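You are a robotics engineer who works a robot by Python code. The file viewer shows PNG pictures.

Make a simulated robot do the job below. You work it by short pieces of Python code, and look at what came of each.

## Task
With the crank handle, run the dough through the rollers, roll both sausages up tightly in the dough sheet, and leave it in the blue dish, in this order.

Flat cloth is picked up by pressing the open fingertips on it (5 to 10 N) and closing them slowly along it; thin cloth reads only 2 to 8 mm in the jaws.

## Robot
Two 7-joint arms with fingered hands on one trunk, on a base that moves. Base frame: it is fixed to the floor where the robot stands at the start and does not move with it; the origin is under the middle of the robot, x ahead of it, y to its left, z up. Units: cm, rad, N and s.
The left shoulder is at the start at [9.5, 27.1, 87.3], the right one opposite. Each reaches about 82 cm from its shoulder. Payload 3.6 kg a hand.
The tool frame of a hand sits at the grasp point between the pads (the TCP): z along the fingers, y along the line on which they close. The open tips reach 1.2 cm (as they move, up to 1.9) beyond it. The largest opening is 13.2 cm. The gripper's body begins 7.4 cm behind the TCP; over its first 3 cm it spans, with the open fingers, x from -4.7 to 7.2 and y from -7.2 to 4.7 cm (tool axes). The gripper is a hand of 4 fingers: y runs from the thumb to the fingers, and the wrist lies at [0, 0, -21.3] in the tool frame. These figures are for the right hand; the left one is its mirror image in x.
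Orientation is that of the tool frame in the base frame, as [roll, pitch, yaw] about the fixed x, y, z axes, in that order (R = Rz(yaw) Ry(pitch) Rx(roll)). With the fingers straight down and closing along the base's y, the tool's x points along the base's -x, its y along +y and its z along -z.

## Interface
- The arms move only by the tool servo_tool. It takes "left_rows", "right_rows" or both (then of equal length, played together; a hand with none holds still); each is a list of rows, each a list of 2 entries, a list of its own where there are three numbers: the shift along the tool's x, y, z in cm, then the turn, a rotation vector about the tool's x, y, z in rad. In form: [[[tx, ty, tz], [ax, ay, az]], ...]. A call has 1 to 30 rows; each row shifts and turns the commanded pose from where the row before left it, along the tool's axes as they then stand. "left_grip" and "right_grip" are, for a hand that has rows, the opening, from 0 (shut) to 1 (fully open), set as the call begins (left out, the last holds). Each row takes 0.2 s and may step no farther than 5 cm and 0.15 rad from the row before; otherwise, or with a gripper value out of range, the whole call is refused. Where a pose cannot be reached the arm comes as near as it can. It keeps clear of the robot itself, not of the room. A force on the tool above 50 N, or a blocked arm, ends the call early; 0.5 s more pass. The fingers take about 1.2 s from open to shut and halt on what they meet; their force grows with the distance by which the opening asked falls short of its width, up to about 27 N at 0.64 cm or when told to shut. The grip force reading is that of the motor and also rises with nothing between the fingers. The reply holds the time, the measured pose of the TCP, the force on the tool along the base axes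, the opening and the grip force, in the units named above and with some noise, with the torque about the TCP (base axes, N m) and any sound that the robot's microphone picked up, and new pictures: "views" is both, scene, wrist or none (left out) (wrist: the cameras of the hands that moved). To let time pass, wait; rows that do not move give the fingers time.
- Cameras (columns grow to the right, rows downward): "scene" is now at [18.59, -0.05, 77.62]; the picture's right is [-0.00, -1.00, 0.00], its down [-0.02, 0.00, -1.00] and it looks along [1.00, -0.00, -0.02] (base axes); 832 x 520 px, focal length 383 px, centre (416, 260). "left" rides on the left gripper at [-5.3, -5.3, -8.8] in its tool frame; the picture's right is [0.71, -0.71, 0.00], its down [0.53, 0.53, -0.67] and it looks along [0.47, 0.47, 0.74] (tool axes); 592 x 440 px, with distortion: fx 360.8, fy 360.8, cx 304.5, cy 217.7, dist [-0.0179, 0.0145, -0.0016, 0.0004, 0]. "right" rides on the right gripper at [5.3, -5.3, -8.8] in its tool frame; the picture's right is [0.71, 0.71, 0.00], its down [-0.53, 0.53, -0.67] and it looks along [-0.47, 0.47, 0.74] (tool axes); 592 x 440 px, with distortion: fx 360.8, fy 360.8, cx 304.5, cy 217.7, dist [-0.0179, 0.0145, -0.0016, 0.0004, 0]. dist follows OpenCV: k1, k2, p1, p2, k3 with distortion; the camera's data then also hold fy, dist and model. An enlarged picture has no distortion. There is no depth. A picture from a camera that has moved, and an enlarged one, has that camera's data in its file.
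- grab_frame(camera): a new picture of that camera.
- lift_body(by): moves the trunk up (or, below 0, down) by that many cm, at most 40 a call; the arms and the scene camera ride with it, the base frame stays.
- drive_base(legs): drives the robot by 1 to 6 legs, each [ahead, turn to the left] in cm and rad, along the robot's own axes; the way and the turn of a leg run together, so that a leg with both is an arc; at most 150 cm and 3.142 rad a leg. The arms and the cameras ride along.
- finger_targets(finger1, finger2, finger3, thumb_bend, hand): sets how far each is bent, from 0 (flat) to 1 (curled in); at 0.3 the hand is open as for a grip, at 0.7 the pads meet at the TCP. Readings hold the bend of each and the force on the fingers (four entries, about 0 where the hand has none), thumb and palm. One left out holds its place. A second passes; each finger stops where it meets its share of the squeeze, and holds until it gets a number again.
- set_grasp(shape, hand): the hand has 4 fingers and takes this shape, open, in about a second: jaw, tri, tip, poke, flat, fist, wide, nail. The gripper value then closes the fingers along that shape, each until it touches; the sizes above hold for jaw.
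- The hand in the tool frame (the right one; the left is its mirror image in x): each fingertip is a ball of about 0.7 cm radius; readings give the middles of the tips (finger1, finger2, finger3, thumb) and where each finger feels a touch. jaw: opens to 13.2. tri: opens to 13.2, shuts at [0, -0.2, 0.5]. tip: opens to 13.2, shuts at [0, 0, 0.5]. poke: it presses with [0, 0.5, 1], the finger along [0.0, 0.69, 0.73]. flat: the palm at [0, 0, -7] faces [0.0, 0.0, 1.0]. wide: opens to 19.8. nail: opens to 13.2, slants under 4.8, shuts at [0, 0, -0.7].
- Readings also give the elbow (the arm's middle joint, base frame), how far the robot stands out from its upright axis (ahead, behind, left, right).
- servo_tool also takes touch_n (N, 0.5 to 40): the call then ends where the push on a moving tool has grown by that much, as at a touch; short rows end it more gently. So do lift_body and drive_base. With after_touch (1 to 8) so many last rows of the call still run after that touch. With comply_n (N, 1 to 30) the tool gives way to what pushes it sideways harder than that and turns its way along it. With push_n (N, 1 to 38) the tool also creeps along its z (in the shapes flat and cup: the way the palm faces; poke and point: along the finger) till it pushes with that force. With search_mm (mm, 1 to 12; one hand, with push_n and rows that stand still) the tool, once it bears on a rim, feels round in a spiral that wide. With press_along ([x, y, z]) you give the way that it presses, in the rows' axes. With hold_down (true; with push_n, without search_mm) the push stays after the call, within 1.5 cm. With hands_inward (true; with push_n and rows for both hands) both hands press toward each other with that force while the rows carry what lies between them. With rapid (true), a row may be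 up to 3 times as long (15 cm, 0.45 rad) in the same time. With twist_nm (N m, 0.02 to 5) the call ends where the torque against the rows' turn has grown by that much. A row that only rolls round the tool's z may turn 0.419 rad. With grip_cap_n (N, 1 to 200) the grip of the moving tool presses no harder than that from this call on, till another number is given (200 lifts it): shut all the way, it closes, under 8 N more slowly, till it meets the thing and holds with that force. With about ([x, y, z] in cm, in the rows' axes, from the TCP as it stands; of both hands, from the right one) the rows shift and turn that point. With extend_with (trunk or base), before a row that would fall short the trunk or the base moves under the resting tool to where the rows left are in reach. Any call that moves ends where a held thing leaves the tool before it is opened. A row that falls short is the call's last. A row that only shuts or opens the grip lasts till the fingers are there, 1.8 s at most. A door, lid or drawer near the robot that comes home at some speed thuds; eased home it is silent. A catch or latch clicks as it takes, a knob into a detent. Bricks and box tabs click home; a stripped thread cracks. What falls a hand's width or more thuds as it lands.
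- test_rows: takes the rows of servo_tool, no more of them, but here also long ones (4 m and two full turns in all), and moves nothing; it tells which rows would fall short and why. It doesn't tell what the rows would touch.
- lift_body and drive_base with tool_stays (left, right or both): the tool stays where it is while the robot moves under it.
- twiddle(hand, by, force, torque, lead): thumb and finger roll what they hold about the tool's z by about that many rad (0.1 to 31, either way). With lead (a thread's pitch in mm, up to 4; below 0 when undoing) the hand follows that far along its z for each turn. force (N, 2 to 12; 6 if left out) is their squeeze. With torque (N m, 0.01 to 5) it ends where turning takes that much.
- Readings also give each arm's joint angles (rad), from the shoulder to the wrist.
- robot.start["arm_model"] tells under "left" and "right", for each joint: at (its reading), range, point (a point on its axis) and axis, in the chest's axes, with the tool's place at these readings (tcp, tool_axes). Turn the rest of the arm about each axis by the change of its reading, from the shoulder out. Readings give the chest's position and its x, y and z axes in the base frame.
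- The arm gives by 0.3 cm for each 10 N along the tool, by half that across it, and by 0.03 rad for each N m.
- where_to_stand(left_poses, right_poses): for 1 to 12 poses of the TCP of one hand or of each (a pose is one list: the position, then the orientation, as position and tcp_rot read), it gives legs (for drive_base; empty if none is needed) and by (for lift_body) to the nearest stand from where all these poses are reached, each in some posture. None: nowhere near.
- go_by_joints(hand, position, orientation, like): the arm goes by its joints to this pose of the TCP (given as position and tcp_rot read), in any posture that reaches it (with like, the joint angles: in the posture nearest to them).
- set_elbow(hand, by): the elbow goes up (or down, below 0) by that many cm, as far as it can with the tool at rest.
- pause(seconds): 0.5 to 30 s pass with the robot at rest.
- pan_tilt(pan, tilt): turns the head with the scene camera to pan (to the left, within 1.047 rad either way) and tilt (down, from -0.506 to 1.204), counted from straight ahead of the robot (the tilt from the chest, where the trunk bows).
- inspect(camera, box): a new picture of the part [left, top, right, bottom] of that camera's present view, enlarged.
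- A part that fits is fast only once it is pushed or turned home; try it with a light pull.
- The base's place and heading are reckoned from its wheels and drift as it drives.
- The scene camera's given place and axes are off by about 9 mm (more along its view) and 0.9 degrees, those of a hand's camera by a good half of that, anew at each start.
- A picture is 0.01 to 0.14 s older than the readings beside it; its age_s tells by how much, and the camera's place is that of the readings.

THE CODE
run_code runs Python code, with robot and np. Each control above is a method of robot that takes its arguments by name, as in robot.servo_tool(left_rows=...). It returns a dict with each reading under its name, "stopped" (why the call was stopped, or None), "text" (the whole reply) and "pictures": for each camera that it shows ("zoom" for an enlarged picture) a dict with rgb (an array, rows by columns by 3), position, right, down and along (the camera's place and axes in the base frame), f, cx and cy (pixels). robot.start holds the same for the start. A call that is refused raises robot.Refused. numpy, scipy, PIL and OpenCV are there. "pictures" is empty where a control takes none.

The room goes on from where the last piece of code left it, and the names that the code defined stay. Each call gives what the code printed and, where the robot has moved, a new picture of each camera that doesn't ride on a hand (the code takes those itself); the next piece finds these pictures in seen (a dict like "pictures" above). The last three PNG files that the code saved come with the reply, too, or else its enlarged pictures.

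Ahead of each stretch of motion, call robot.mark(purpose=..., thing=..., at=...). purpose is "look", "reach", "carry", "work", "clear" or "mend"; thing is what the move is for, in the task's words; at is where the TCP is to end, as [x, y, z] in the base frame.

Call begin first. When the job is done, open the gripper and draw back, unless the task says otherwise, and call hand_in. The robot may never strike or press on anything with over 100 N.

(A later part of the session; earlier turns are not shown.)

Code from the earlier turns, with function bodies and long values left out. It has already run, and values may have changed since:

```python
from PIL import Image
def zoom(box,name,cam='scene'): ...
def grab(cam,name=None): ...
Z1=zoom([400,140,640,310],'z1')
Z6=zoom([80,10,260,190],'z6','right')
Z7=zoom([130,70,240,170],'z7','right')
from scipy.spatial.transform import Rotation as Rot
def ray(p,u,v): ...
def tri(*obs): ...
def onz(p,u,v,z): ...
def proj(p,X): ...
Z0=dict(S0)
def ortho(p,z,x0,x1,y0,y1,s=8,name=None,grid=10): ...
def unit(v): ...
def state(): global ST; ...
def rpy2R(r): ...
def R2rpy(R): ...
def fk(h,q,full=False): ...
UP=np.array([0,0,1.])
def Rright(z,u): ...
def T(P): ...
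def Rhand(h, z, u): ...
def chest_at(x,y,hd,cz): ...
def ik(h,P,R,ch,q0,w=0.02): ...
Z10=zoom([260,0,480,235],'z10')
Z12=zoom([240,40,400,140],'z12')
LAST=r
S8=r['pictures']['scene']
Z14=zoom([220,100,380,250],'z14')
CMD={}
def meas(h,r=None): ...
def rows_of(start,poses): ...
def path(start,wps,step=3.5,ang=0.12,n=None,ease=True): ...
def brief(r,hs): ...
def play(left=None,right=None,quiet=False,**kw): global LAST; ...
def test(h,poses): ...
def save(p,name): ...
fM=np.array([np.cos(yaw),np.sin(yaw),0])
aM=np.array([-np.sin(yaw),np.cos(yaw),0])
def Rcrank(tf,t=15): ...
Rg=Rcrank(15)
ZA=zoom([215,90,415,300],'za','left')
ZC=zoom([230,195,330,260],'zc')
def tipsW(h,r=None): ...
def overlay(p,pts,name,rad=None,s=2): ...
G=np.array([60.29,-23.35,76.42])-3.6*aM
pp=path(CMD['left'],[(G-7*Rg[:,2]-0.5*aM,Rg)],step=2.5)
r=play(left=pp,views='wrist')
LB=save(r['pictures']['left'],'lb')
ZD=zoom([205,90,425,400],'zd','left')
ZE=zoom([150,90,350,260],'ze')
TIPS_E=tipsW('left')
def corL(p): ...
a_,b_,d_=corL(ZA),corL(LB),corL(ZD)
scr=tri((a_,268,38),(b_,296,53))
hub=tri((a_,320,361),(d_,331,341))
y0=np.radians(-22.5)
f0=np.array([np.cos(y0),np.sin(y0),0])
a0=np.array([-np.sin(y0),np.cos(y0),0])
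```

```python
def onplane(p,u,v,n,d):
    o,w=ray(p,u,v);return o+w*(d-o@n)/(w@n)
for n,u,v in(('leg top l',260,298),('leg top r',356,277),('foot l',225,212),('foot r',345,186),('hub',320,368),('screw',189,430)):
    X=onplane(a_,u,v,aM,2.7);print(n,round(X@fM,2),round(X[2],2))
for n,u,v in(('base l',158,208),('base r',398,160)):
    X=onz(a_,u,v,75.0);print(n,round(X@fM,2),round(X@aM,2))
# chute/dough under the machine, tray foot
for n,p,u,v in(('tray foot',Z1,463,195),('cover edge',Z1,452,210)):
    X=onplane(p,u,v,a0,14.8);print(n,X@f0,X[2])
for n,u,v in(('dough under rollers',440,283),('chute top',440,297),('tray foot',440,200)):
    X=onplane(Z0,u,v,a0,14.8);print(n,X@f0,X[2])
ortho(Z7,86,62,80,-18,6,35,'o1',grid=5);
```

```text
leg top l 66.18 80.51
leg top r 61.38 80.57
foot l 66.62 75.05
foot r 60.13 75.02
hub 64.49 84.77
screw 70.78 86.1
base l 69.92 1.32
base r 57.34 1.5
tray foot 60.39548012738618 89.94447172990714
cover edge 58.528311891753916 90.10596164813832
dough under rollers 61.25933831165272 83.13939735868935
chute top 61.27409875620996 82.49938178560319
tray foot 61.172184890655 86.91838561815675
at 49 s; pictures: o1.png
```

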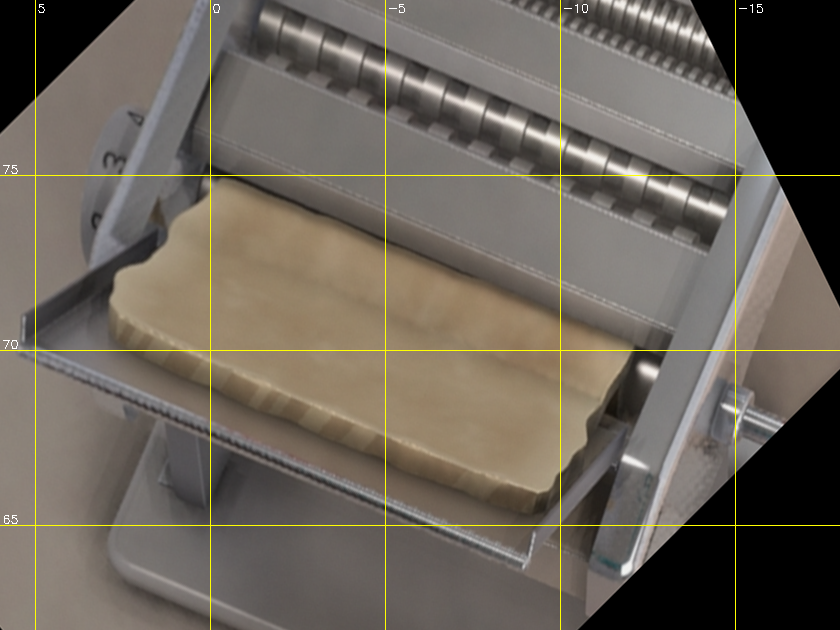

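```python
Cc=64.8*fM-5.5*aM+84.75*UP; RAD=8.45
def crank_pose(th,tf,t=25,up=0.15):
    R=Rcrank(tf,t)
    H=Cc+RAD*(np.sin(th)*fM-np.cos(th)*UP)
    return H-(0.5+up)*R[:,2],R
ch=(np.array(LAST['chest position']),np.array(LAST['chest axes']).T)
for dz,dx in((0,0),(-6,0.5),(0,3)):
  c2=(ch[0]+dz*UP+dx*ch[1][:,0],ch[1])
  for tf in(5,12,20,30):
    q=np.array(LAST['left_joint angles']);out=[]
    for a in np.arange(0,6.2,np.pi/4):
        q,e,m=ik('left',*crank_pose(a,tf),c2,q);out.append((round(float(e),1),round(float(m.min()),2),int(m.argmin())))
    print(dz,dx,tf,out)
```

```text
0 0 5 [(1.4, 0.16, 3), (0.0, 0.91, 3), (0.0, 0.89, 5), (0.0, 0.75, 5), (0.0, 0.22, 3), (4.0, 0.16, 3), (5.9, 0.16, 3), (4.9, 0.16, 3)]
0 0 12 [(0.0, 0.3, 3), (0.0, 1.04, 2), (0.0, 1.01, 5), (0.0, 0.87, 5), (0.0, 0.71, 5), (2.4, 0.16, 3), (4.4, 0.16, 3), (3.4, 0.16, 3)]
0 0 20 [(0.0, 0.72, 3), (0.0, 1.02, 2), (0.0, 1.03, 3), (0.0, 1.02, 5), (0.0, 0.88, 5), (0.6, 0.16, 3), (2.7, 0.16, 3), (1.8, 0.16, 3)]
0 0 30 [(0.0, 0.9, 2), (0.0, 0.99, 2), (0.0, 0.89, 3), (0.0, 0.96, 3), (0.0, 1.09, 5), (0.0, 0.68, 3), (0.7, 0.16, 3), (0.0, 0.24, 3)]
-6 0.5 5 [(0.2, 0.17, 3), (0.0, 0.88, 5), (0.0, 0.81, 5), (0.0, 0.68, 5), (0.0, 0.29, 3), (3.7, 0.16, 3), (5.3, 0.16, 3), (3.9, 0.16, 3)]
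-6 0.5 12 [(0.0, 0.67, 3), (0.0, 1.02, 5), (0.0, 0.93, 5), (0.0, 0.8, 5), (0.0, 0.65, 5), (2.1, 0.16, 3), (3.7, 0.16, 3), (2.4, 0.16, 3)]
-6 0.5 20 [(0.0, 0.89, 2), (0.0, 1.03, 2), (0.0, 0.96, 3), (0.0, 0.94, 5), (0.0, 0.81, 5), (0.3, 0.16, 3), (2.0, 0.16, 3), (0.7, 0.16, 3)]
-6 0.5 30 [(0.0, 0.88, 2), (0.0, 0.98, 3), (0.0, 0.82, 3), (0.0, 0.93, 3), (0.0, 1.01, 5), (0.0, 0.75, 3), (0.0, 0.3, 3), (0.0, 0.65, 3)]
0 3 5 [(0.0, 0.51, 3), (0.0, 0.98, 5), (0.0, 0.91, 5), (0.0, 0.79, 5), (0.0, 0.65, 5), (1.9, 0.16, 3), (3.8, 0.16, 3), (2.9, 0.16, 3)]
0 3 12 [(0.0, 0.8, 3), (0.0, 1.01, 2), (0.0, 0.99, 3), (0.0, 0.91, 5), (0.0, 0.79, 5), (0.3, 0.16, 3), (2.3, 0.16, 3), (1.3, 0.16, 3)]
0 3 20 [(0.0, 0.88, 2), (0.0, 1.02, 2), (0.0, 0.87, 3), (0.0, 0.96, 3), (0.0, 0.93, 5), (0.0, 0.69, 3), (0.6, 0.16, 3), (0.2, 0.0, 3)]
0 3 30 [(0.0, 0.8, 2), (0.0, 0.94, 3), (0.0, 0.75, 3), (0.0, 0.81, 3), (0.0, 1.1, 3), (0.0, 0.98, 3), (0.0, 0.67, 3), (0.0, 0.79, 3)]
at 49 s; pictures: none, as the robot has not moved
```

```python
r=robot.drive_base(legs=[[4.0,0]],tool_stays='left');LAST=r
print(r['robot x, y, heading'],r['stopped'],r['chest position'])
for h in('left','right'): CMD[h]=meas(h)
Pg,Rg=crank_pose(0,10)
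pp=path(CMD['left'],[(Pg-3.2*Rg[:,2],Rg)],step=1.5,ang=0.06)
r=play(left=pp,left_grip=0.4,views='wrist')
LC=save(r['pictures']['left'],'lc');print(r['left_fingertips'])
ZF=zoom([130,120,350,290],'zf');overlay(ZF,tipsW('left'),'zf',0.7,1)
overlay(corL(LC),[64.7*fM+a*aM+76.3*UP for a in(-2,-5.5,-8.9)]+[64.8*fM+1.7*aM+84.75*UP]+tipsW('left'),'lc',None,2)
```

```text
[121.38, -12.57, 3.046] None [120.66, -12.55, 110.12]
left P [59.34, -28.68, 79.53] F [-0.5, 0.3, -0.4] Tq [0.0, -0.01, 0.01] w 5.23 gf 0.1 ff [0.1, 0.0, 0.1, 0.0, 0.0, 0.1] q [1.588, 0.712, -2.089, 0.953, -0.398, 0.871, 0.511] err [ 0.06 -0.13 -0.21] 0.004
[[-3.29, 0.0, 0.57], [-0.04, 3.35, 0.5], [3.39, -0.02, 0.52], [0.03, -3.31, 0.53]]
at 52 s; pictures: scene, zf.png, lc.png
```

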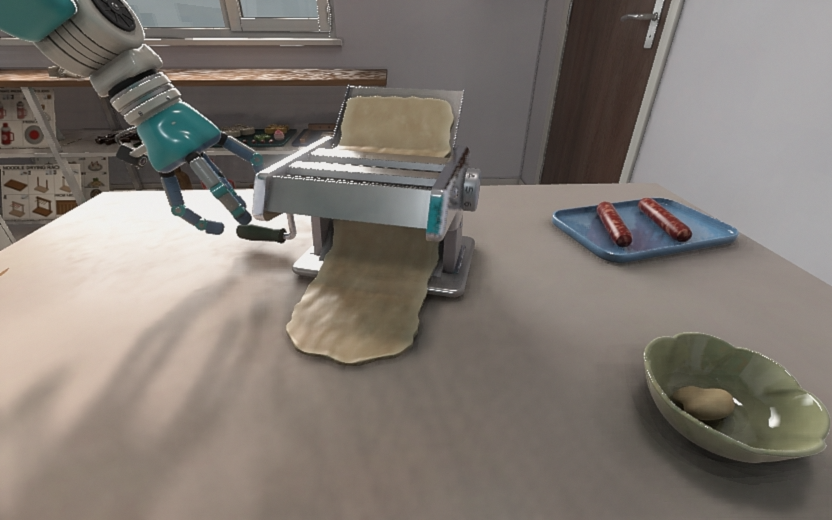

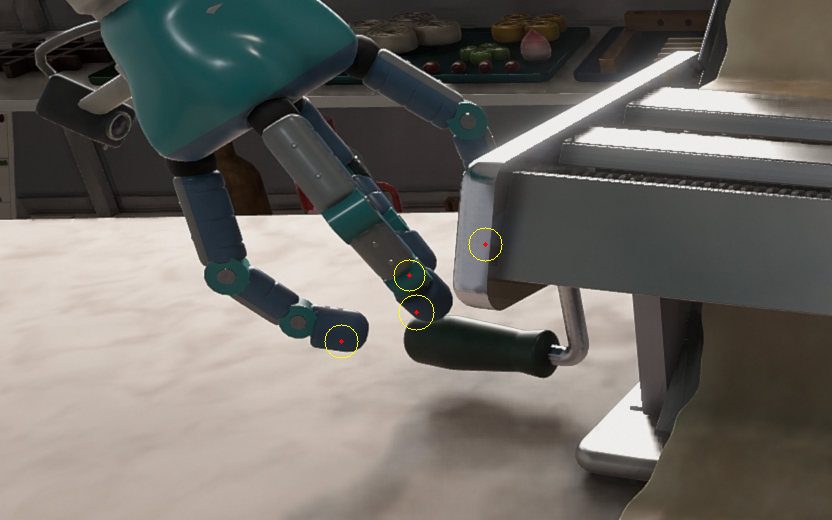

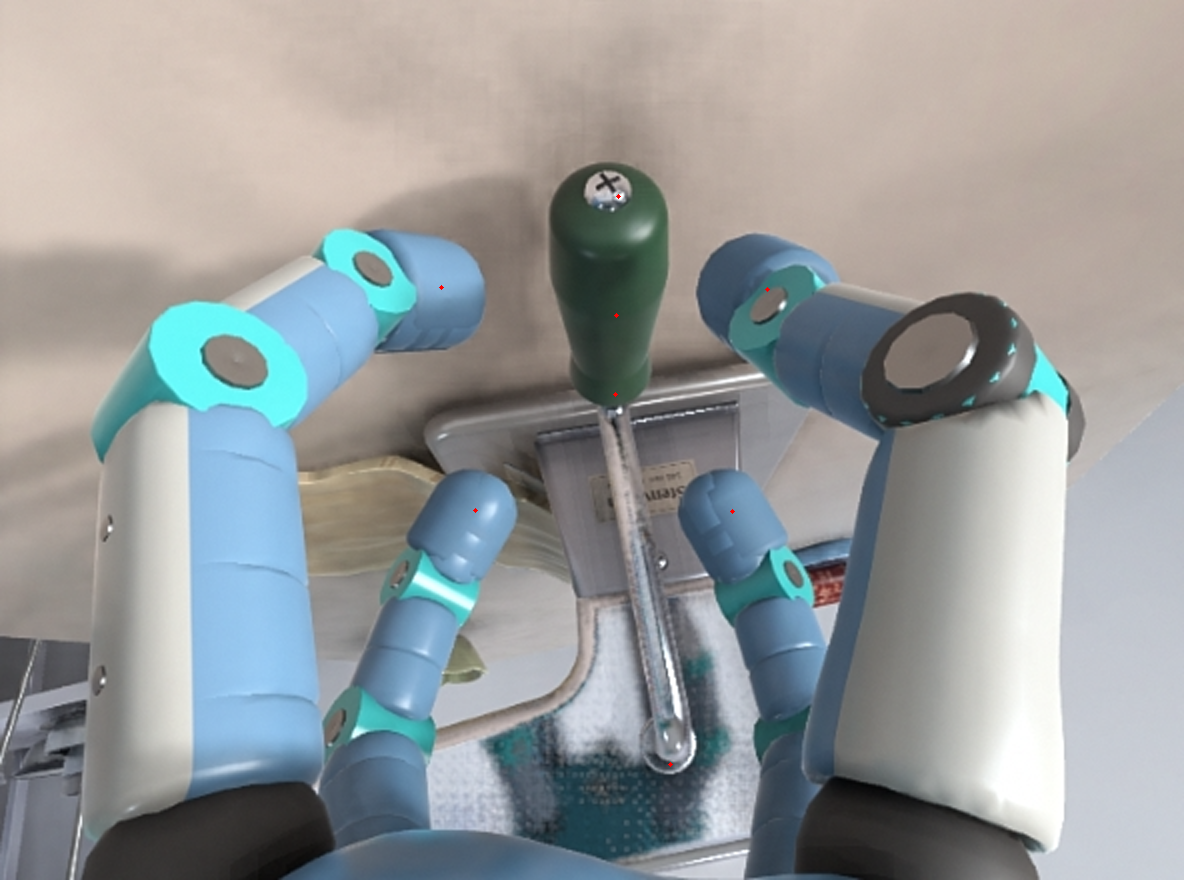

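```python
c_=corL(LC)
def fa(X): return np.array([X@fM,X@aM,X[2]])
for n,o in(('screw',((a_,268,37),(b_,296,52),(c_,304,93))),('hub',((a_,320,362),(d_,331,343),(c_,334.3,372.5))),('hubA',((a_,320,362),(c_,334.3,372.5))),('foot l',((a_,225,212),(d_,227,165),(c_,269,217))),('foot r',((a_,345,186),(d_,354,137),(c_,369.5,201))),('leg top l',((a_,260,298),(d_,262,263),(c_,289.5,300)))):
    X,e=tri(*o);print(n,fa(X),e)
print(fa(tri((ZF,553,352),(c_,307,197))[0]),fa(tri((ZF,410,340),(c_,304,98))[0]))
```

```text
screw [64.72 -8.89 76.09] [0.17, 0.07, 0.11]
hub [64.53  2.86 84.33] [0.17, 0.08, 0.13]
hubA [64.51  2.89 84.36] [0.15, 0.15]
foot l [66.74  2.64 75.04] [0.13, 0.02, 0.13]
foot r [60.25  2.9  74.85] [0.18, 0.03, 0.16]
leg top l [66.27  3.19 80.15] [0.18, 0.04, 0.14]
[64.6  -1.9  76.41] [64.69 -8.62 76.2 ]
at 52 s; pictures: none, as the robot has not moved
```

```python
Cc=64.76*fM-5.4*aM+84.45*UP; RAD=8.25
Pg,Rg=crank_pose(0,10,up=0.2)
r=play(left=path(CMD['left'],[(Pg,Rg)],step=1.0),touch_n=6)
if not r['stopped']:
    r=play(left=[CMD['left']]*2,left_grip=0.0,grip_cap_n=18,views='wrist')
    print(r['text'])
    save(r['pictures']['left'],'ld')
    ZF=zoom([160,120,380,290],'zf')
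ZD0=zoom([280,75,500,375],'zd0')
```

```text
left P [59.3, -27.11, 76.73] F [1.1, 0.4, -0.1] Tq [-0.03, -0.05, 0.01] w 5.23 gf 0.1 ff [0.0, 0.0, 0.1, 0.0, 0.0, 0.0] q [1.527, 0.635, -2.072, 0.867, -0.398, 0.86, 0.499] err [ 0.05 -0.09 -0.09] 0.004
left P [59.35, -27.08, 76.78] F [1.8, 0.2, 1.0] Tq [0.2, -0.06, -0.02] w 2.96 gf 12.5 ff [9.1, 9.7, 11.5, 0.0, 8.3, 0.0] q [1.529, 0.637, -2.072, 0.871, -0.396, 0.859, 0.499] err [ 0.1  -0.06 -0.04] 0.001
time_s: 55.2
left_position: [59.35, -27.08, 76.78]
left_tcp_rot: [2.952, -0.429, 2.018]
left_contact_force: [1.8, 0.2, 1.0]
left_mean force: [-0.01, 0.02, 0.16]
left_torque: [0.2, -0.06, -0.02]
left_grip_width: 2.96
left_grip_force: 12.5
left_shape: jaw
left_bend: [0.62, 0.64, 0.63, 0.59]
left_finger forces: [9.1, 9.7, 11.5, 0.0, 8.3, 0.0]
left_fingertips: [[-1.96, -0.03, 0.53], [0.08, 1.69, 0.6], [1.95, -0.04, 0.5], [-0.07, -2.38, 0.45]]
left_touch: [[-1.74, -0.33, 0.49], [0.25, 1.37, 1.24], [1.77, 0.33, 1.18], [-0.22, -2.03, 0.38]]
left_joint angles: [1.529, 0.637, -2.072, 0.871, -0.396, 0.859, 0.499]
left_elbow: [83.02, -45.19, 110.0]
right_position: [87.37, -3.67, 131.73]
right_tcp_rot: [-3.141, -0.005, -0.102]
right_contact_force: [-0.1, -0.8, -0.2]
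right_mean force: [0.03, 0.01, -0.12]
right_torque: [0.0, 0.01, 0.03]
right_grip_width: 13.18
right_grip_force: 0.0
right_shape: jaw
right_bend: [0.3, 0.3, 0.3, 0.3]
right_finger forces: [0.1, 0.0, 0.0, 0.0, 0.0, 0.0]
right_fingertips: [[7.2, -0.01, 0.52], [-0.05, 7.2, 0.51], [-7.24, 0.04, 0.43], [0.06, -7.31, 0.55]]
right_joint angles: [2.538, 0.656, -1.485, 1.07, 2.45, -2.012, -0.436]
right_elbow: [101.78, 16.93, 138.97]
left joints allow a turn about the tool's z of: [3.665, -2.793]
trunk travel left (down, up): [-37.8, 29.7]
robot x, y, heading: [121.4, -12.58, 3.046]
stands out: [66.3, 25.9, 43.5, 34.7]
chest position: [120.65, -12.55, 110.12]
chest axes: [[-0.9942, 0.0957, -0.0485], [-0.0959, -0.9954, 0.0001], [-0.0483, 0.0047, 0.9988]]
head pan, tilt: [0.0, 0.55]
at 55 s; pictures: scene, ld.png, zf.png, zd0.png
```

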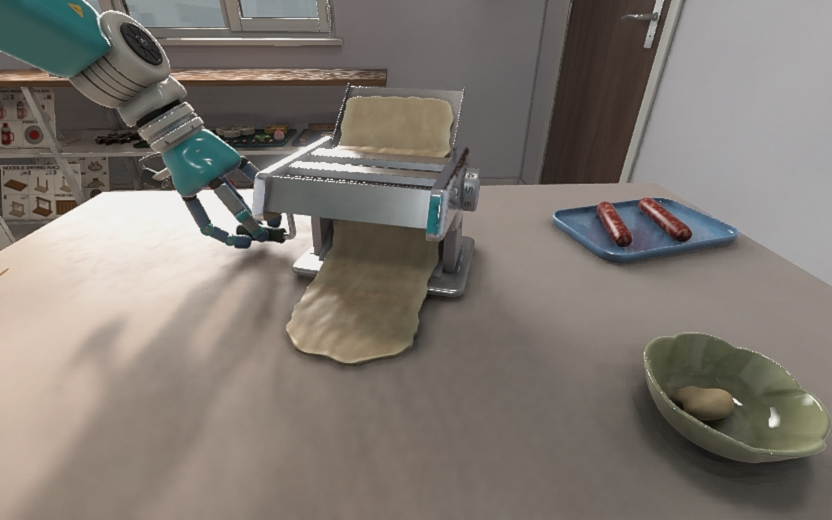

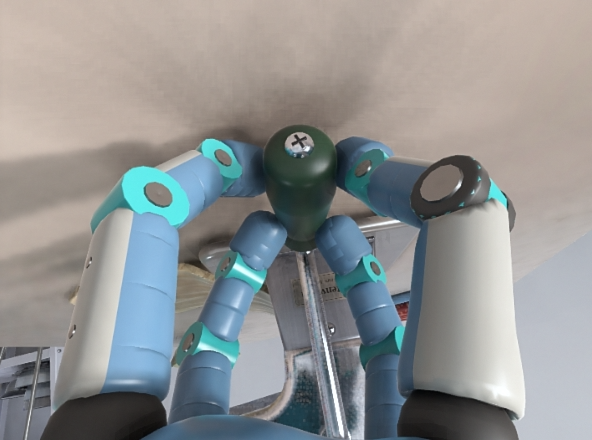

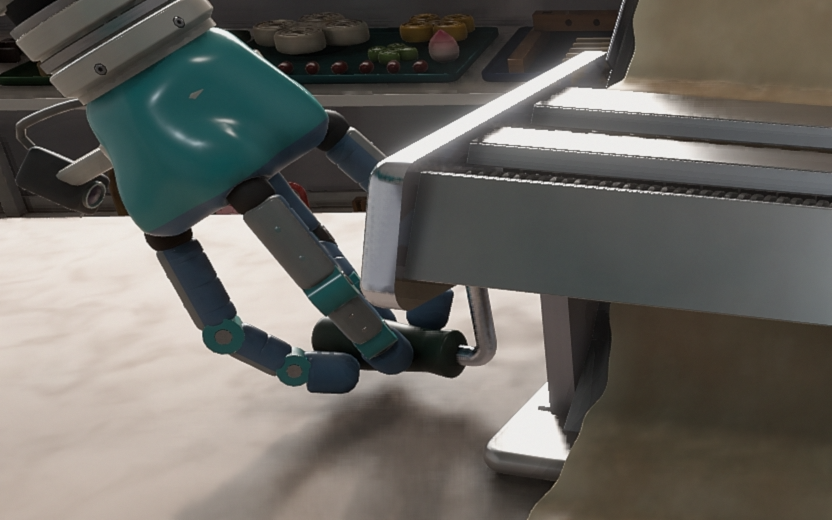

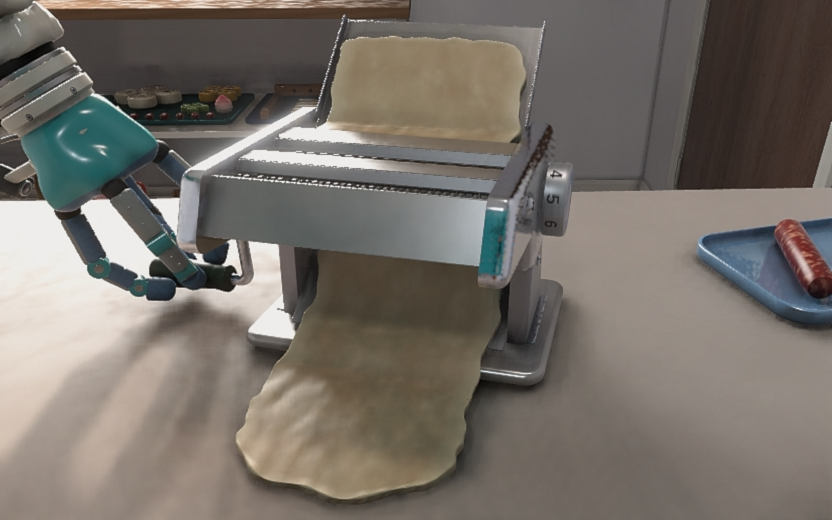

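```python
def tf_of(th): return 19+11*np.cos(th-np.radians(245))-(4.35)*np.exp(-(((th+np.pi)%(2*np.pi)-np.pi)/0.6)**2)
print([round(tf_of(a),1) for a in np.arange(0,6.3,np.pi/6)])
def crank(th0,th1,dth=0.25,**kw):
    n=max(1,int(np.ceil(abs(th1-th0)/dth)))
    ths=np.linspace(th0,th1,n+1)[1:]
    return play(left=[crank_pose(t,tf_of(t),up=0.2) for t in ths]+[crank_pose(th1,tf_of(th1),up=0.2)]*kw.pop('still',0),**kw)
robot.mark(purpose='work',thing='crank handle',at=[float(x) for x in crank_pose(0.52,10)[0]])
r=crank(0,0.52,dth=0.08,touch_n=14,views='wrist',still=3)
print(r['left_mean force'],r['left_fingertips'],r['left_touch'])
save(r['pictures']['left'],'le')
ZD1=zoom([280,75,500,375],'zd1')
Image.fromarray(np.stack([ZD0['rgb'].mean(2),ZD1['rgb'].mean(2),ZD1['rgb'].mean(2)],-1).astype('u1')).save('diff.png')
```

```text
[np.float64(10.0), np.float64(8.0), np.float64(7.8), np.float64(9.0), np.float64(12.7), np.float64(18.0), np.float64(23.6), np.float64(28.0), np.float64(30.0), np.float64(29.0), np.float64(25.1), np.float64(17.9), np.float64(10.0)]
left P [62.77, -28.55, 78.45] F [-1.5, -1.6, 3.9] Tq [-0.05, 0.07, -0.01] w 1.9 gf 18.1 ff [0.1, 0.1, 0.0, 0.0, 0.0, 0.0] q [1.618, 0.777, -2.126, 1.161, -0.436, 0.752, 0.572] err [0. 0. 0.] 0.0
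STOPPED stopped in row 10 (left hand): the held thing left the tool; the commanded pose is now the measured one
Traceback (most recent call last):
  File "code31", line 9, in <module>
    print(r['left_mean force'],r['left_fingertips'],r['left_touch'])
                                                    ~^^^^^^^^^^^^^^
KeyError: 'left_touch'
at 58 s; pictures: scene
```

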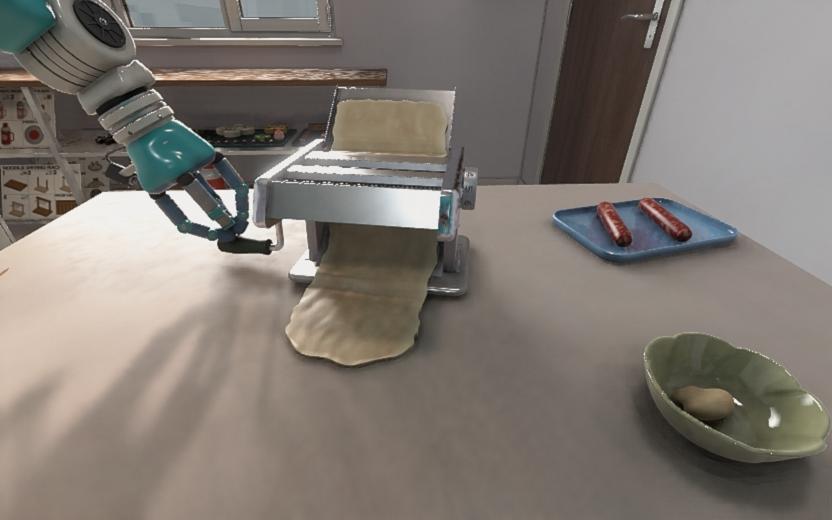

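```python
print(r['text'])
LE=save(r['pictures']['left'],'le')
ZD1=zoom([280,75,500,375],'zd1')
Image.fromarray(np.stack([ZD0['rgb'].mean(2),ZD1['rgb'].mean(2),ZD1['rgb'].mean(2)],-1).astype('u1')).save('diff.png')
```

```text
time_s: 57.9
left_position: [62.77, -28.55, 78.45]
left_tcp_rot: [2.939, -0.411, 2.028]
left_contact_force: [-1.5, -1.6, 3.9]
left_mean force: [-4.53, 1.0, 2.22]
left_torque: [-0.05, 0.07, -0.01]
left_grip_width: 1.9
left_grip_force: 18.1
left_shape: jaw
left_bend: [0.73, 0.82, 0.73, 0.63]
left_finger forces: [0.1, 0.1, 0.0, 0.0, 0.0, 0.0]
left_fingertips: [[-0.52, 0.01, 0.05], [-0.07, -1.0, -0.88], [0.22, -0.07, 0.01], [-0.04, -1.52, 0.26]]
left_joint angles: [1.618, 0.777, -2.126, 1.161, -0.436, 0.752, 0.572]
left_elbow: [83.97, -48.3, 114.13]
right_position: [87.37, -3.68, 131.73]
right_tcp_rot: [-3.141, -0.005, -0.102]
right_contact_force: [-0.1, -0.3, 0.3]
right_mean force: [0.18, -0.37, -0.38]
right_torque: [0.01, -0.02, 0.0]
right_grip_width: 13.18
right_grip_force: 0.1
right_shape: jaw
right_bend: [0.3, 0.3, 0.3, 0.3]
right_finger forces: [0.0, 0.0, 0.1, 0.1, 0.0, 0.0]
right_fingertips: [[7.2, -0.01, 0.52], [-0.05, 7.2, 0.51], [-7.24, 0.04, 0.43], [0.06, -7.31, 0.55]]
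right_joint angles: [2.538, 0.656, -1.485, 1.07, 2.45, -2.012, -0.436]
right_elbow: [101.78, 16.93, 138.97]
left joints allow a turn about the tool's z of: [3.84, -2.793]
trunk travel left (down, up): [-37.8, 29.7]
robot x, y, heading: [121.4, -12.58, 3.046]
stands out: [62.3, 25.8, 46.9, 34.7]
chest position: [120.65, -12.55, 110.12]
chest axes: [[-0.9942, 0.0957, -0.0486], [-0.0958, -0.9954, 0.0], [-0.0483, 0.0046, 0.9988]]
head pan, tilt: [0.0, 0.55]
stopped in row 10 (left hand): the held thing left the tool; the commanded pose is now the measured one
at 58 s; pictures: le.png, zd1.png, diff.png
```

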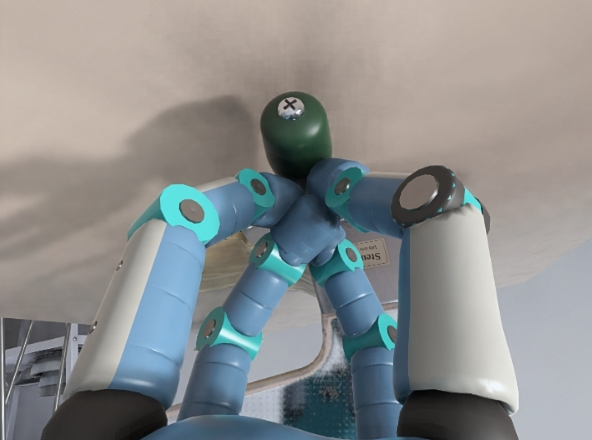

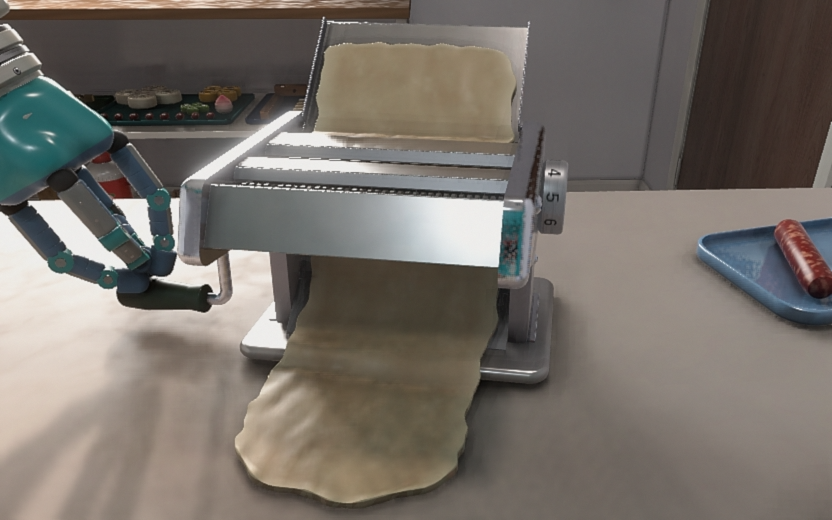

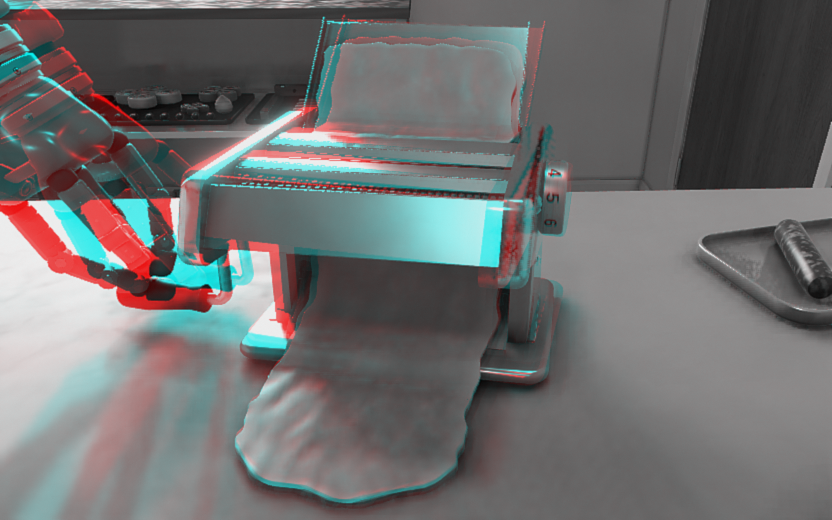

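```python
ZG=zoom([245,130,365,290],'zg')
ZH=zoom([385,130,505,310],'zh')
# corresponding points before/after (ZD0, ZD1) with assumed heights
pts=[('tray L',(345,18),(326,19),92.2),('tray R',(546,22),(529,23),92.2),('base NL',(250,338),(243,349),74.9),('base NR',(538,378),(541,376),74.9),('plate L',(188,173),(188,182),87.5),('plate R',(497,199),(514,201),87.5),('base FR',(560,284),(552,282),74.9)]
A=[];B=[]
for n,p0,p1,z in pts:
    a=onz(ZD0,*p0,z);b=onz(ZD1,*p1,z);print(n,fa(a),fa(b))
    if 'tray' not in n:A.append(a[:2]);B.append(b[:2])
A=np.array(A);B=np.array(B);ca,cb=A.mean(0),B.mean(0)
dy=np.arctan2(np.sum(np.cross(A-ca,B-cb)),np.sum((A-ca)*(B-cb)));print(np.degrees(dy),ca,cb)
Rz=Rot.from_euler('z',dy).as_matrix()
def mv(X): return Rz@(X-np.r_[ca,0])+np.r_[cb,0]
print('hub',mv(64.7*fM+2.0*aM+84.4*UP),'centre moved',mv(63.6*fM+11*aM)-(63.6*fM+11*aM))
print('screw',tri((corL(LE),290,108),(ZD1,118,292)),'root',onz(ZD1,208,298,76.5))
```

```text
tray L [50.7  2.6 92.2] [51.44  1.37 92.2 ]
tray R [49.18 17.62 92.2 ] [49.86 16.48 92.2 ]
base NL [69.15  1.78 74.9 ] [70.43  1.98 74.9 ]
base NR [68.95 21.   74.9 ] [68.69 21.14 74.9 ]
plate L [72.76  2.56 87.5 ] [73.93  3.31 87.5 ]
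plate R [72.49 18.81 87.5 ] [72.52 19.63 87.5 ]
base FR [56.63 20.87 74.9 ] [56.44 20.23 74.9 ]
4.512476677504696 [ 68.44 -10.44] [ 68.9  -10.33]
hub [ 62.87 -20.11  84.4 ] centre moved [ 0.52 -0.27  0.  ]
screw (array([ 61.64, -31.01,  76.41]), [0.24, 0.24]) root [ 62.89 -24.46  76.5 ]
at 58 s; pictures: zg.png, zh.png
```

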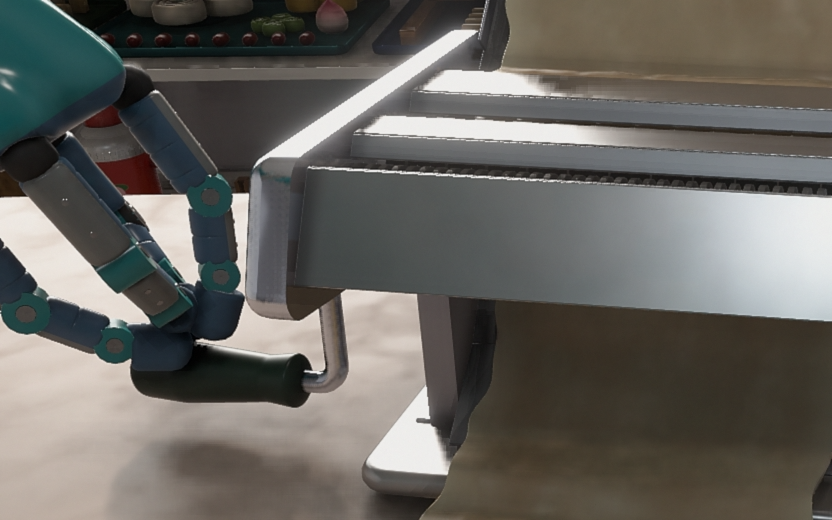

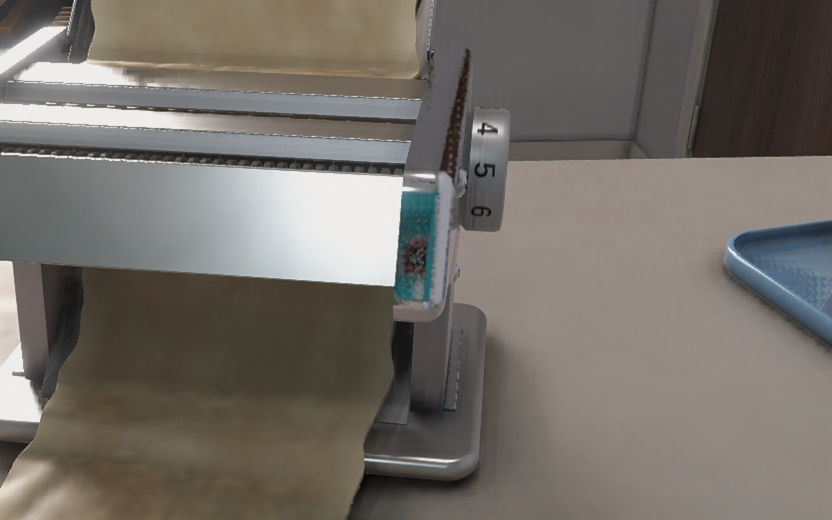

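```python
for n,p,q in(('c1 far',(476,237),(508,138)),('c1 near',(432,277),(476,155)),('c2 far',(387,333),(441,176)),('c2 near',(358,364),(412,190)),('front',(297,428),(362,218)),('plate far',(487,154),(528,102))):
    X,e=tri((Z12,*p),(Z14,*q));print(n,fa(X),e)
print('tray top',fa(tri((S8,354,82),(Z10,384,0) if 0 else (ZD0,345,18))[0]))
fM0,aM0=fM.copy(),aM.copy()
HUB=mv(64.72*fM+2.0*aM+84.42*UP)
PRESS0=mv(67.0*fM+8.5*aM+87*UP)
yaw=np.radians(-15); fM=np.array([np.cos(yaw),np.sin(yaw),0]); aM=np.array([-np.sin(yaw),np.cos(yaw),0])
print(fa(HUB),PRESS0)
def Rchuck(elev,az):
    # fingers point at the machine, elev below level, swung by az so that the wrist is nearer the robot; camera corner on top
    e=np.radians(elev);z=np.radians(az)
    d=np.cos(e)*(np.cos(z)*aM-np.sin(z)*fM)-np.sin(e)*UP
    return Rhand('left',d,-aM*np.cos(z)+fM*np.sin(z))
Cc=HUB-7.6*aM
ch=(np.array(LAST['chest position']),np.array(LAST['chest axes']).T)
for elev,az in((45,10),(45,20),(45,30),(40,25),(50,25)):
    q=np.array(LAST['left_joint angles']);out=[];R=Rchuck(elev,az)
    for a in np.arange(0,6.2,np.pi/4):
        q,e,m=ik('left',Cc+RAD*(np.sin(a)*fM-np.cos(a)*UP)-0.5*R[:,2],R,ch,q);out.append((round(float(e),1),round(float(m.min()),2),int(m.argmin())))
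    print(elev,az,round(np.degrees(np.arccos(R[:,2]@aM))),out)
```

```text
c1 far [65.22  4.84 87.93] [0.04, 0.04]
c1 near [67.14  4.6  87.85] [0.0, 0.0]
c2 far [70.    4.86 87.98] [0.04, 0.04]
c2 near [71.4   4.75 87.97] [0.03, 0.03]
front [74.04  4.66 87.94] [0.0, 0.0]
plate far [61.42  3.72 88.16] [0.06, 0.06]
tray top [52.79  3.5  92.46]
[65.96 -3.15 84.42] [ 66.78 -14.43  87.  ]
45 10 46 [(0.0, 0.7, 3), (0.0, 1.07, 2), (0.0, 1.03, 3), (0.0, 0.98, 5), (0.0, 0.81, 5), (0.1, 0.17, 3), (2.3, 0.16, 3), (1.7, 0.16, 3)]
45 20 48 [(0.0, 0.93, 2), (0.0, 1.04, 2), (0.0, 0.9, 3), (0.0, 0.95, 3), (0.0, 1.0, 5), (0.0, 0.74, 3), (0.5, 0.16, 3), (0.0, 0.31, 3)]
45 30 52 [(0.0, 0.9, 2), (0.0, 0.97, 3), (0.0, 0.77, 3), (0.0, 0.82, 3), (0.0, 1.1, 3), (0.0, 0.99, 3), (0.0, 0.67, 3), (0.0, 0.76, 3)]
40 25 46 [(0.0, 0.96, 2), (0.0, 1.04, 2), (0.0, 0.85, 3), (0.0, 0.89, 3), (0.0, 1.14, 5), (0.0, 0.88, 3), (0.0, 0.43, 3), (0.0, 0.56, 3)]
50 25 54 [(0.0, 0.89, 2), (0.0, 1.01, 2), (0.0, 0.82, 3), (0.0, 0.88, 3), (0.0, 1.03, 5), (0.0, 0.87, 3), (0.0, 0.45, 3), (0.0, 0.62, 3)]
at 58 s; pictures: none, as the robot has not moved
```

```python
HUBa=HUB@aM   # collar plane; handle root is 4.0 further out
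Cc=HUB-(4.0+3.0)*aM
TH=np.radians(10)
def crank_pose(th,tf,t=44,up=0.0):
    R=Rcrank(tf,t)
    H=Cc+RAD*(np.sin(th)*fM-np.cos(th)*UP)
    return H-0.5*R[:,2]+up*UP,R
q=np.array(LAST['left_joint angles']);out=[]
for a in np.arange(0,6.2,np.pi/8):
    q,e,m=ik('left',*crank_pose(a,tf_of(a)),ch,q);out.append((round(float(e),1),round(float(m.min()),2),int(m.argmin())))
print(out)
PRESS=PRESS0-0.7*fM; PRESS[2]=87.7
tl=np.radians(18); zr=-UP*np.cos(tl)-unit([0.97,0.2,0])*np.sin(tl)
Rp=Rhand('right',zr,fM)
Pp=PRESS+0.85*UP-0.5*zr
CMD['right']=meas('right')
pr=path(CMD['right'],[(Pp+np.array([6,2,14]),Rp),(Pp+3.5*UP,Rp)],step=3.2)
Pg,Rg=crank_pose(TH,5,up=0.3)
P0,R0=CMD['left']
pl=path(CMD['left'],[(P0+1.8*UP-0.3*aM,R0),(Pg+3.6*UP-0.8*aM,Rg)],step=1.2,ang=0.07)
print(len(pl),len(pr),test('right',pr),test('left',pl))
```

```text
[(0.0, 0.72, 3), (0.0, 0.98, 3), (0.0, 1.06, 5), (0.0, 1.07, 5), (0.0, 1.03, 3), (0.0, 1.0, 3), (0.0, 1.02, 3), (0.0, 1.04, 5), (0.0, 1.04, 5), (0.0, 1.03, 5), (0.0, 0.94, 3), (0.0, 0.74, 3), (0.0, 0.55, 3), (0.0, 0.4, 3), (0.0, 0.4, 3), (0.0, 0.52, 3)]
8 17 every row is in reach
right fingertips at the last pose, as now bent (base frame): [[69.6, -20.5, 91.7], [60.3, -17.6, 94.5], [62.9, -7.9, 93.0], [72.3, -10.7, 90.2]] every row is in reach
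left fingertips at the last pose, as now bent (base frame): [[62.6, -28.7, 79.6], [61.6, -28.8, 80.3], [61.9, -27.6, 80.3], [60.9, -28.5, 79.3]]
at 58 s; pictures: scene
```

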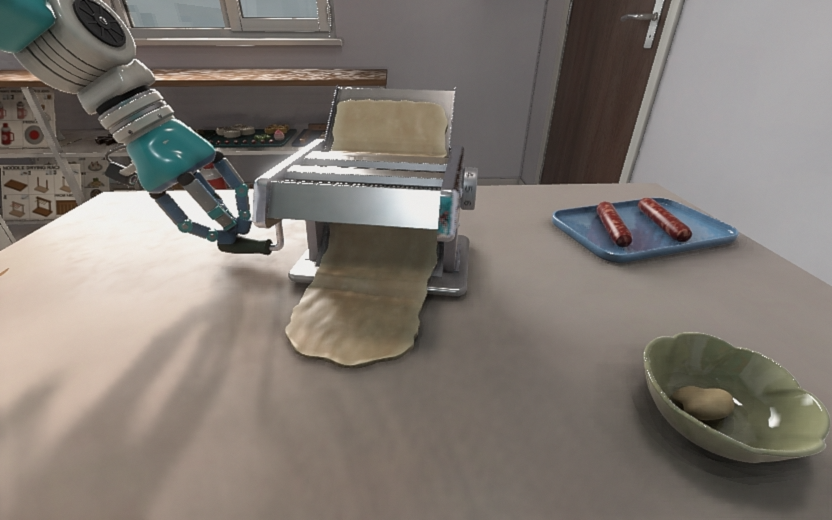

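```python
robot.mark(purpose='mend',thing='crank handle (new grip) and the rollers (hold them steady)',at=[float(x) for x in Pg])
r=play(left=pl,right=pr,left_grip=0.32,right_grip=0.0,grip_cap_n=200,views='wrist')
print(r['left_fingertips'],r['right_fingertips'])
LF=r['pictures']['left'];RF=save(r['pictures']['right'],'rf')
Hc=Cc+RAD*(np.sin(TH)*fM-np.cos(TH)*UP)
overlay(corL(LF),[Hc+a*aM for a in(3,0,-3.8)]+[HUB]+tipsW('left'),'lf',None,2)
ZI=zoom([240,60,480,210],'zi');overlay(ZI,tipsW('right')+[PRESS],'zi',0.7,1)
```

```text
left P [62.11, -28.47, 80.32] F [0.3, 0.5, 0.3] Tq [-0.01, 0.01, 0.02] w 4.29 gf 0.0 ff [0.1, 0.0, 0.0, 0.0, 0.0, 0.0] q [1.428, 0.773, -1.894, 0.874, -0.225, 1.086, 0.393] err [-0.09 -0.11 -0.23] 0.007
right P [66.41, -14.28, 92.8] F [-0.7, 0.4, 0.0] Tq [0.0, 0.0, 0.01] w 1.19 gf 0.0 ff [0.0, 0.0, 0.1, 0.0, 0.0, 0.0] q [2.058, 0.194, -1.939, 1.094, 2.04, -0.96, 0.574] err [ 0.16 -0.07  0.27] 0.007
[[-2.87, 0.05, 0.54], [-0.02, 2.84, 0.5], [2.77, 0.01, 0.52], [-0.07, -2.82, 0.52]] [[1.26, 0.03, 0.63], [0.06, 1.18, 0.64], [-1.14, -0.02, 0.58], [0.0, -1.43, 0.54]]
at 63 s; pictures: scene, rf.png, lf.png, zi.png
```

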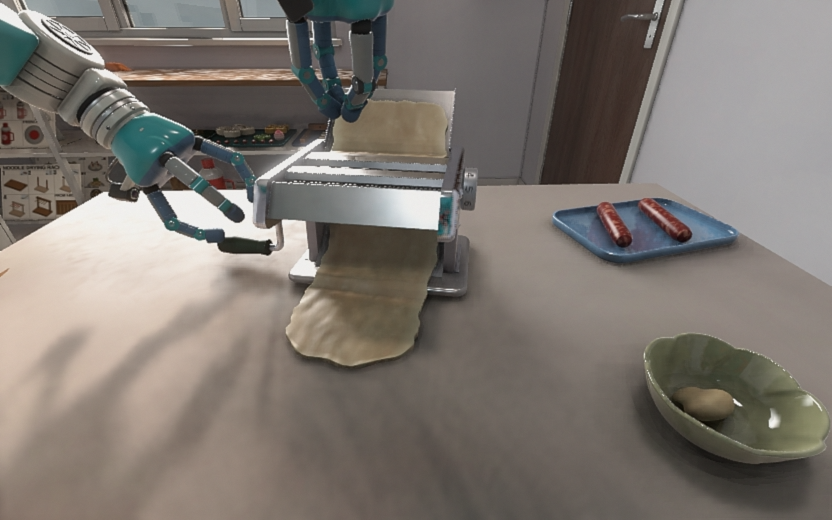

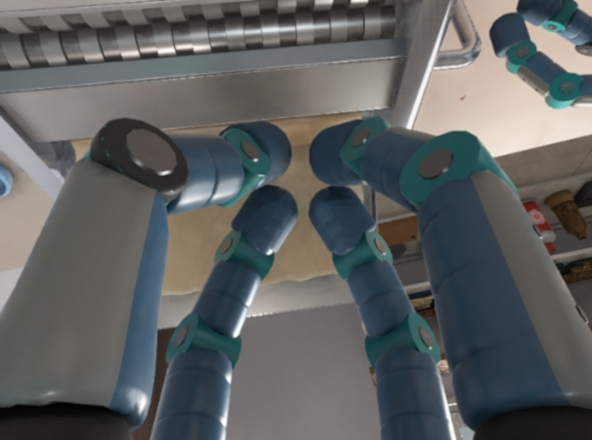

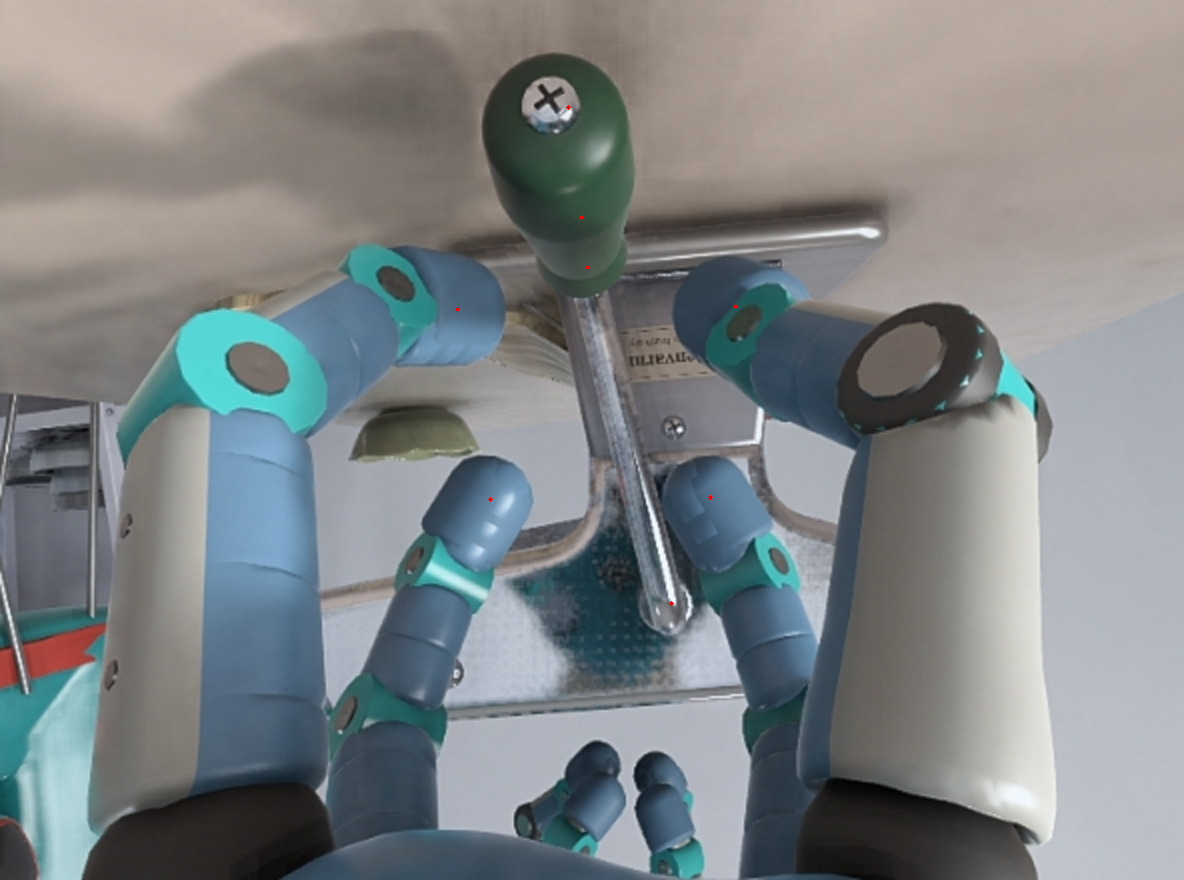

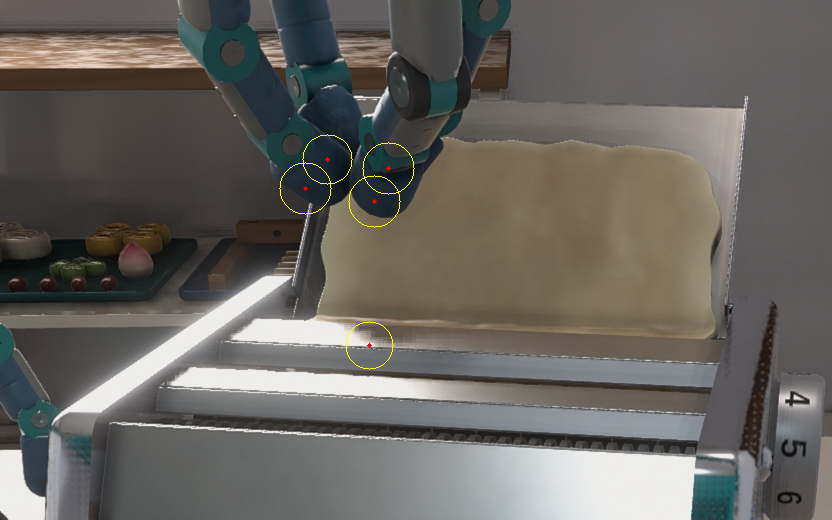

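```python
for n,u,v in(('near',404,58),('near',200,77),('far',392,108),('far',200,122)):
    print(n,fa(onz(RF,u,v,87.5)))
print([fa(t) for t in tipsW('right')],fa(PRESS))
overlay(RF,tipsW('right')+[t-4.8*UP for t in tipsW('right')],'rf',0.7,2)
for n,u,v in(('near',222,342),('far',245,320)): print(n,fa(onz(ZI,u-10,v+12,87.5)))
```

```text
near [69.1  -1.18 87.5 ]
near [69.    6.54 87.5 ]
far [66.67 -1.24 87.5 ]
far [66.87  7.03 87.5 ]
[array([68.51,  2.38, 92.09]), array([66.91,  2.46, 92.53]), array([66.92,  4.15, 92.35]), array([68.66,  4.29, 91.87])] [67.54  3.35 87.7 ]
near [68.44 -1.01 87.5 ]
far [66.31 -1.23 87.5 ]
at 63 s; pictures: rf.png
```

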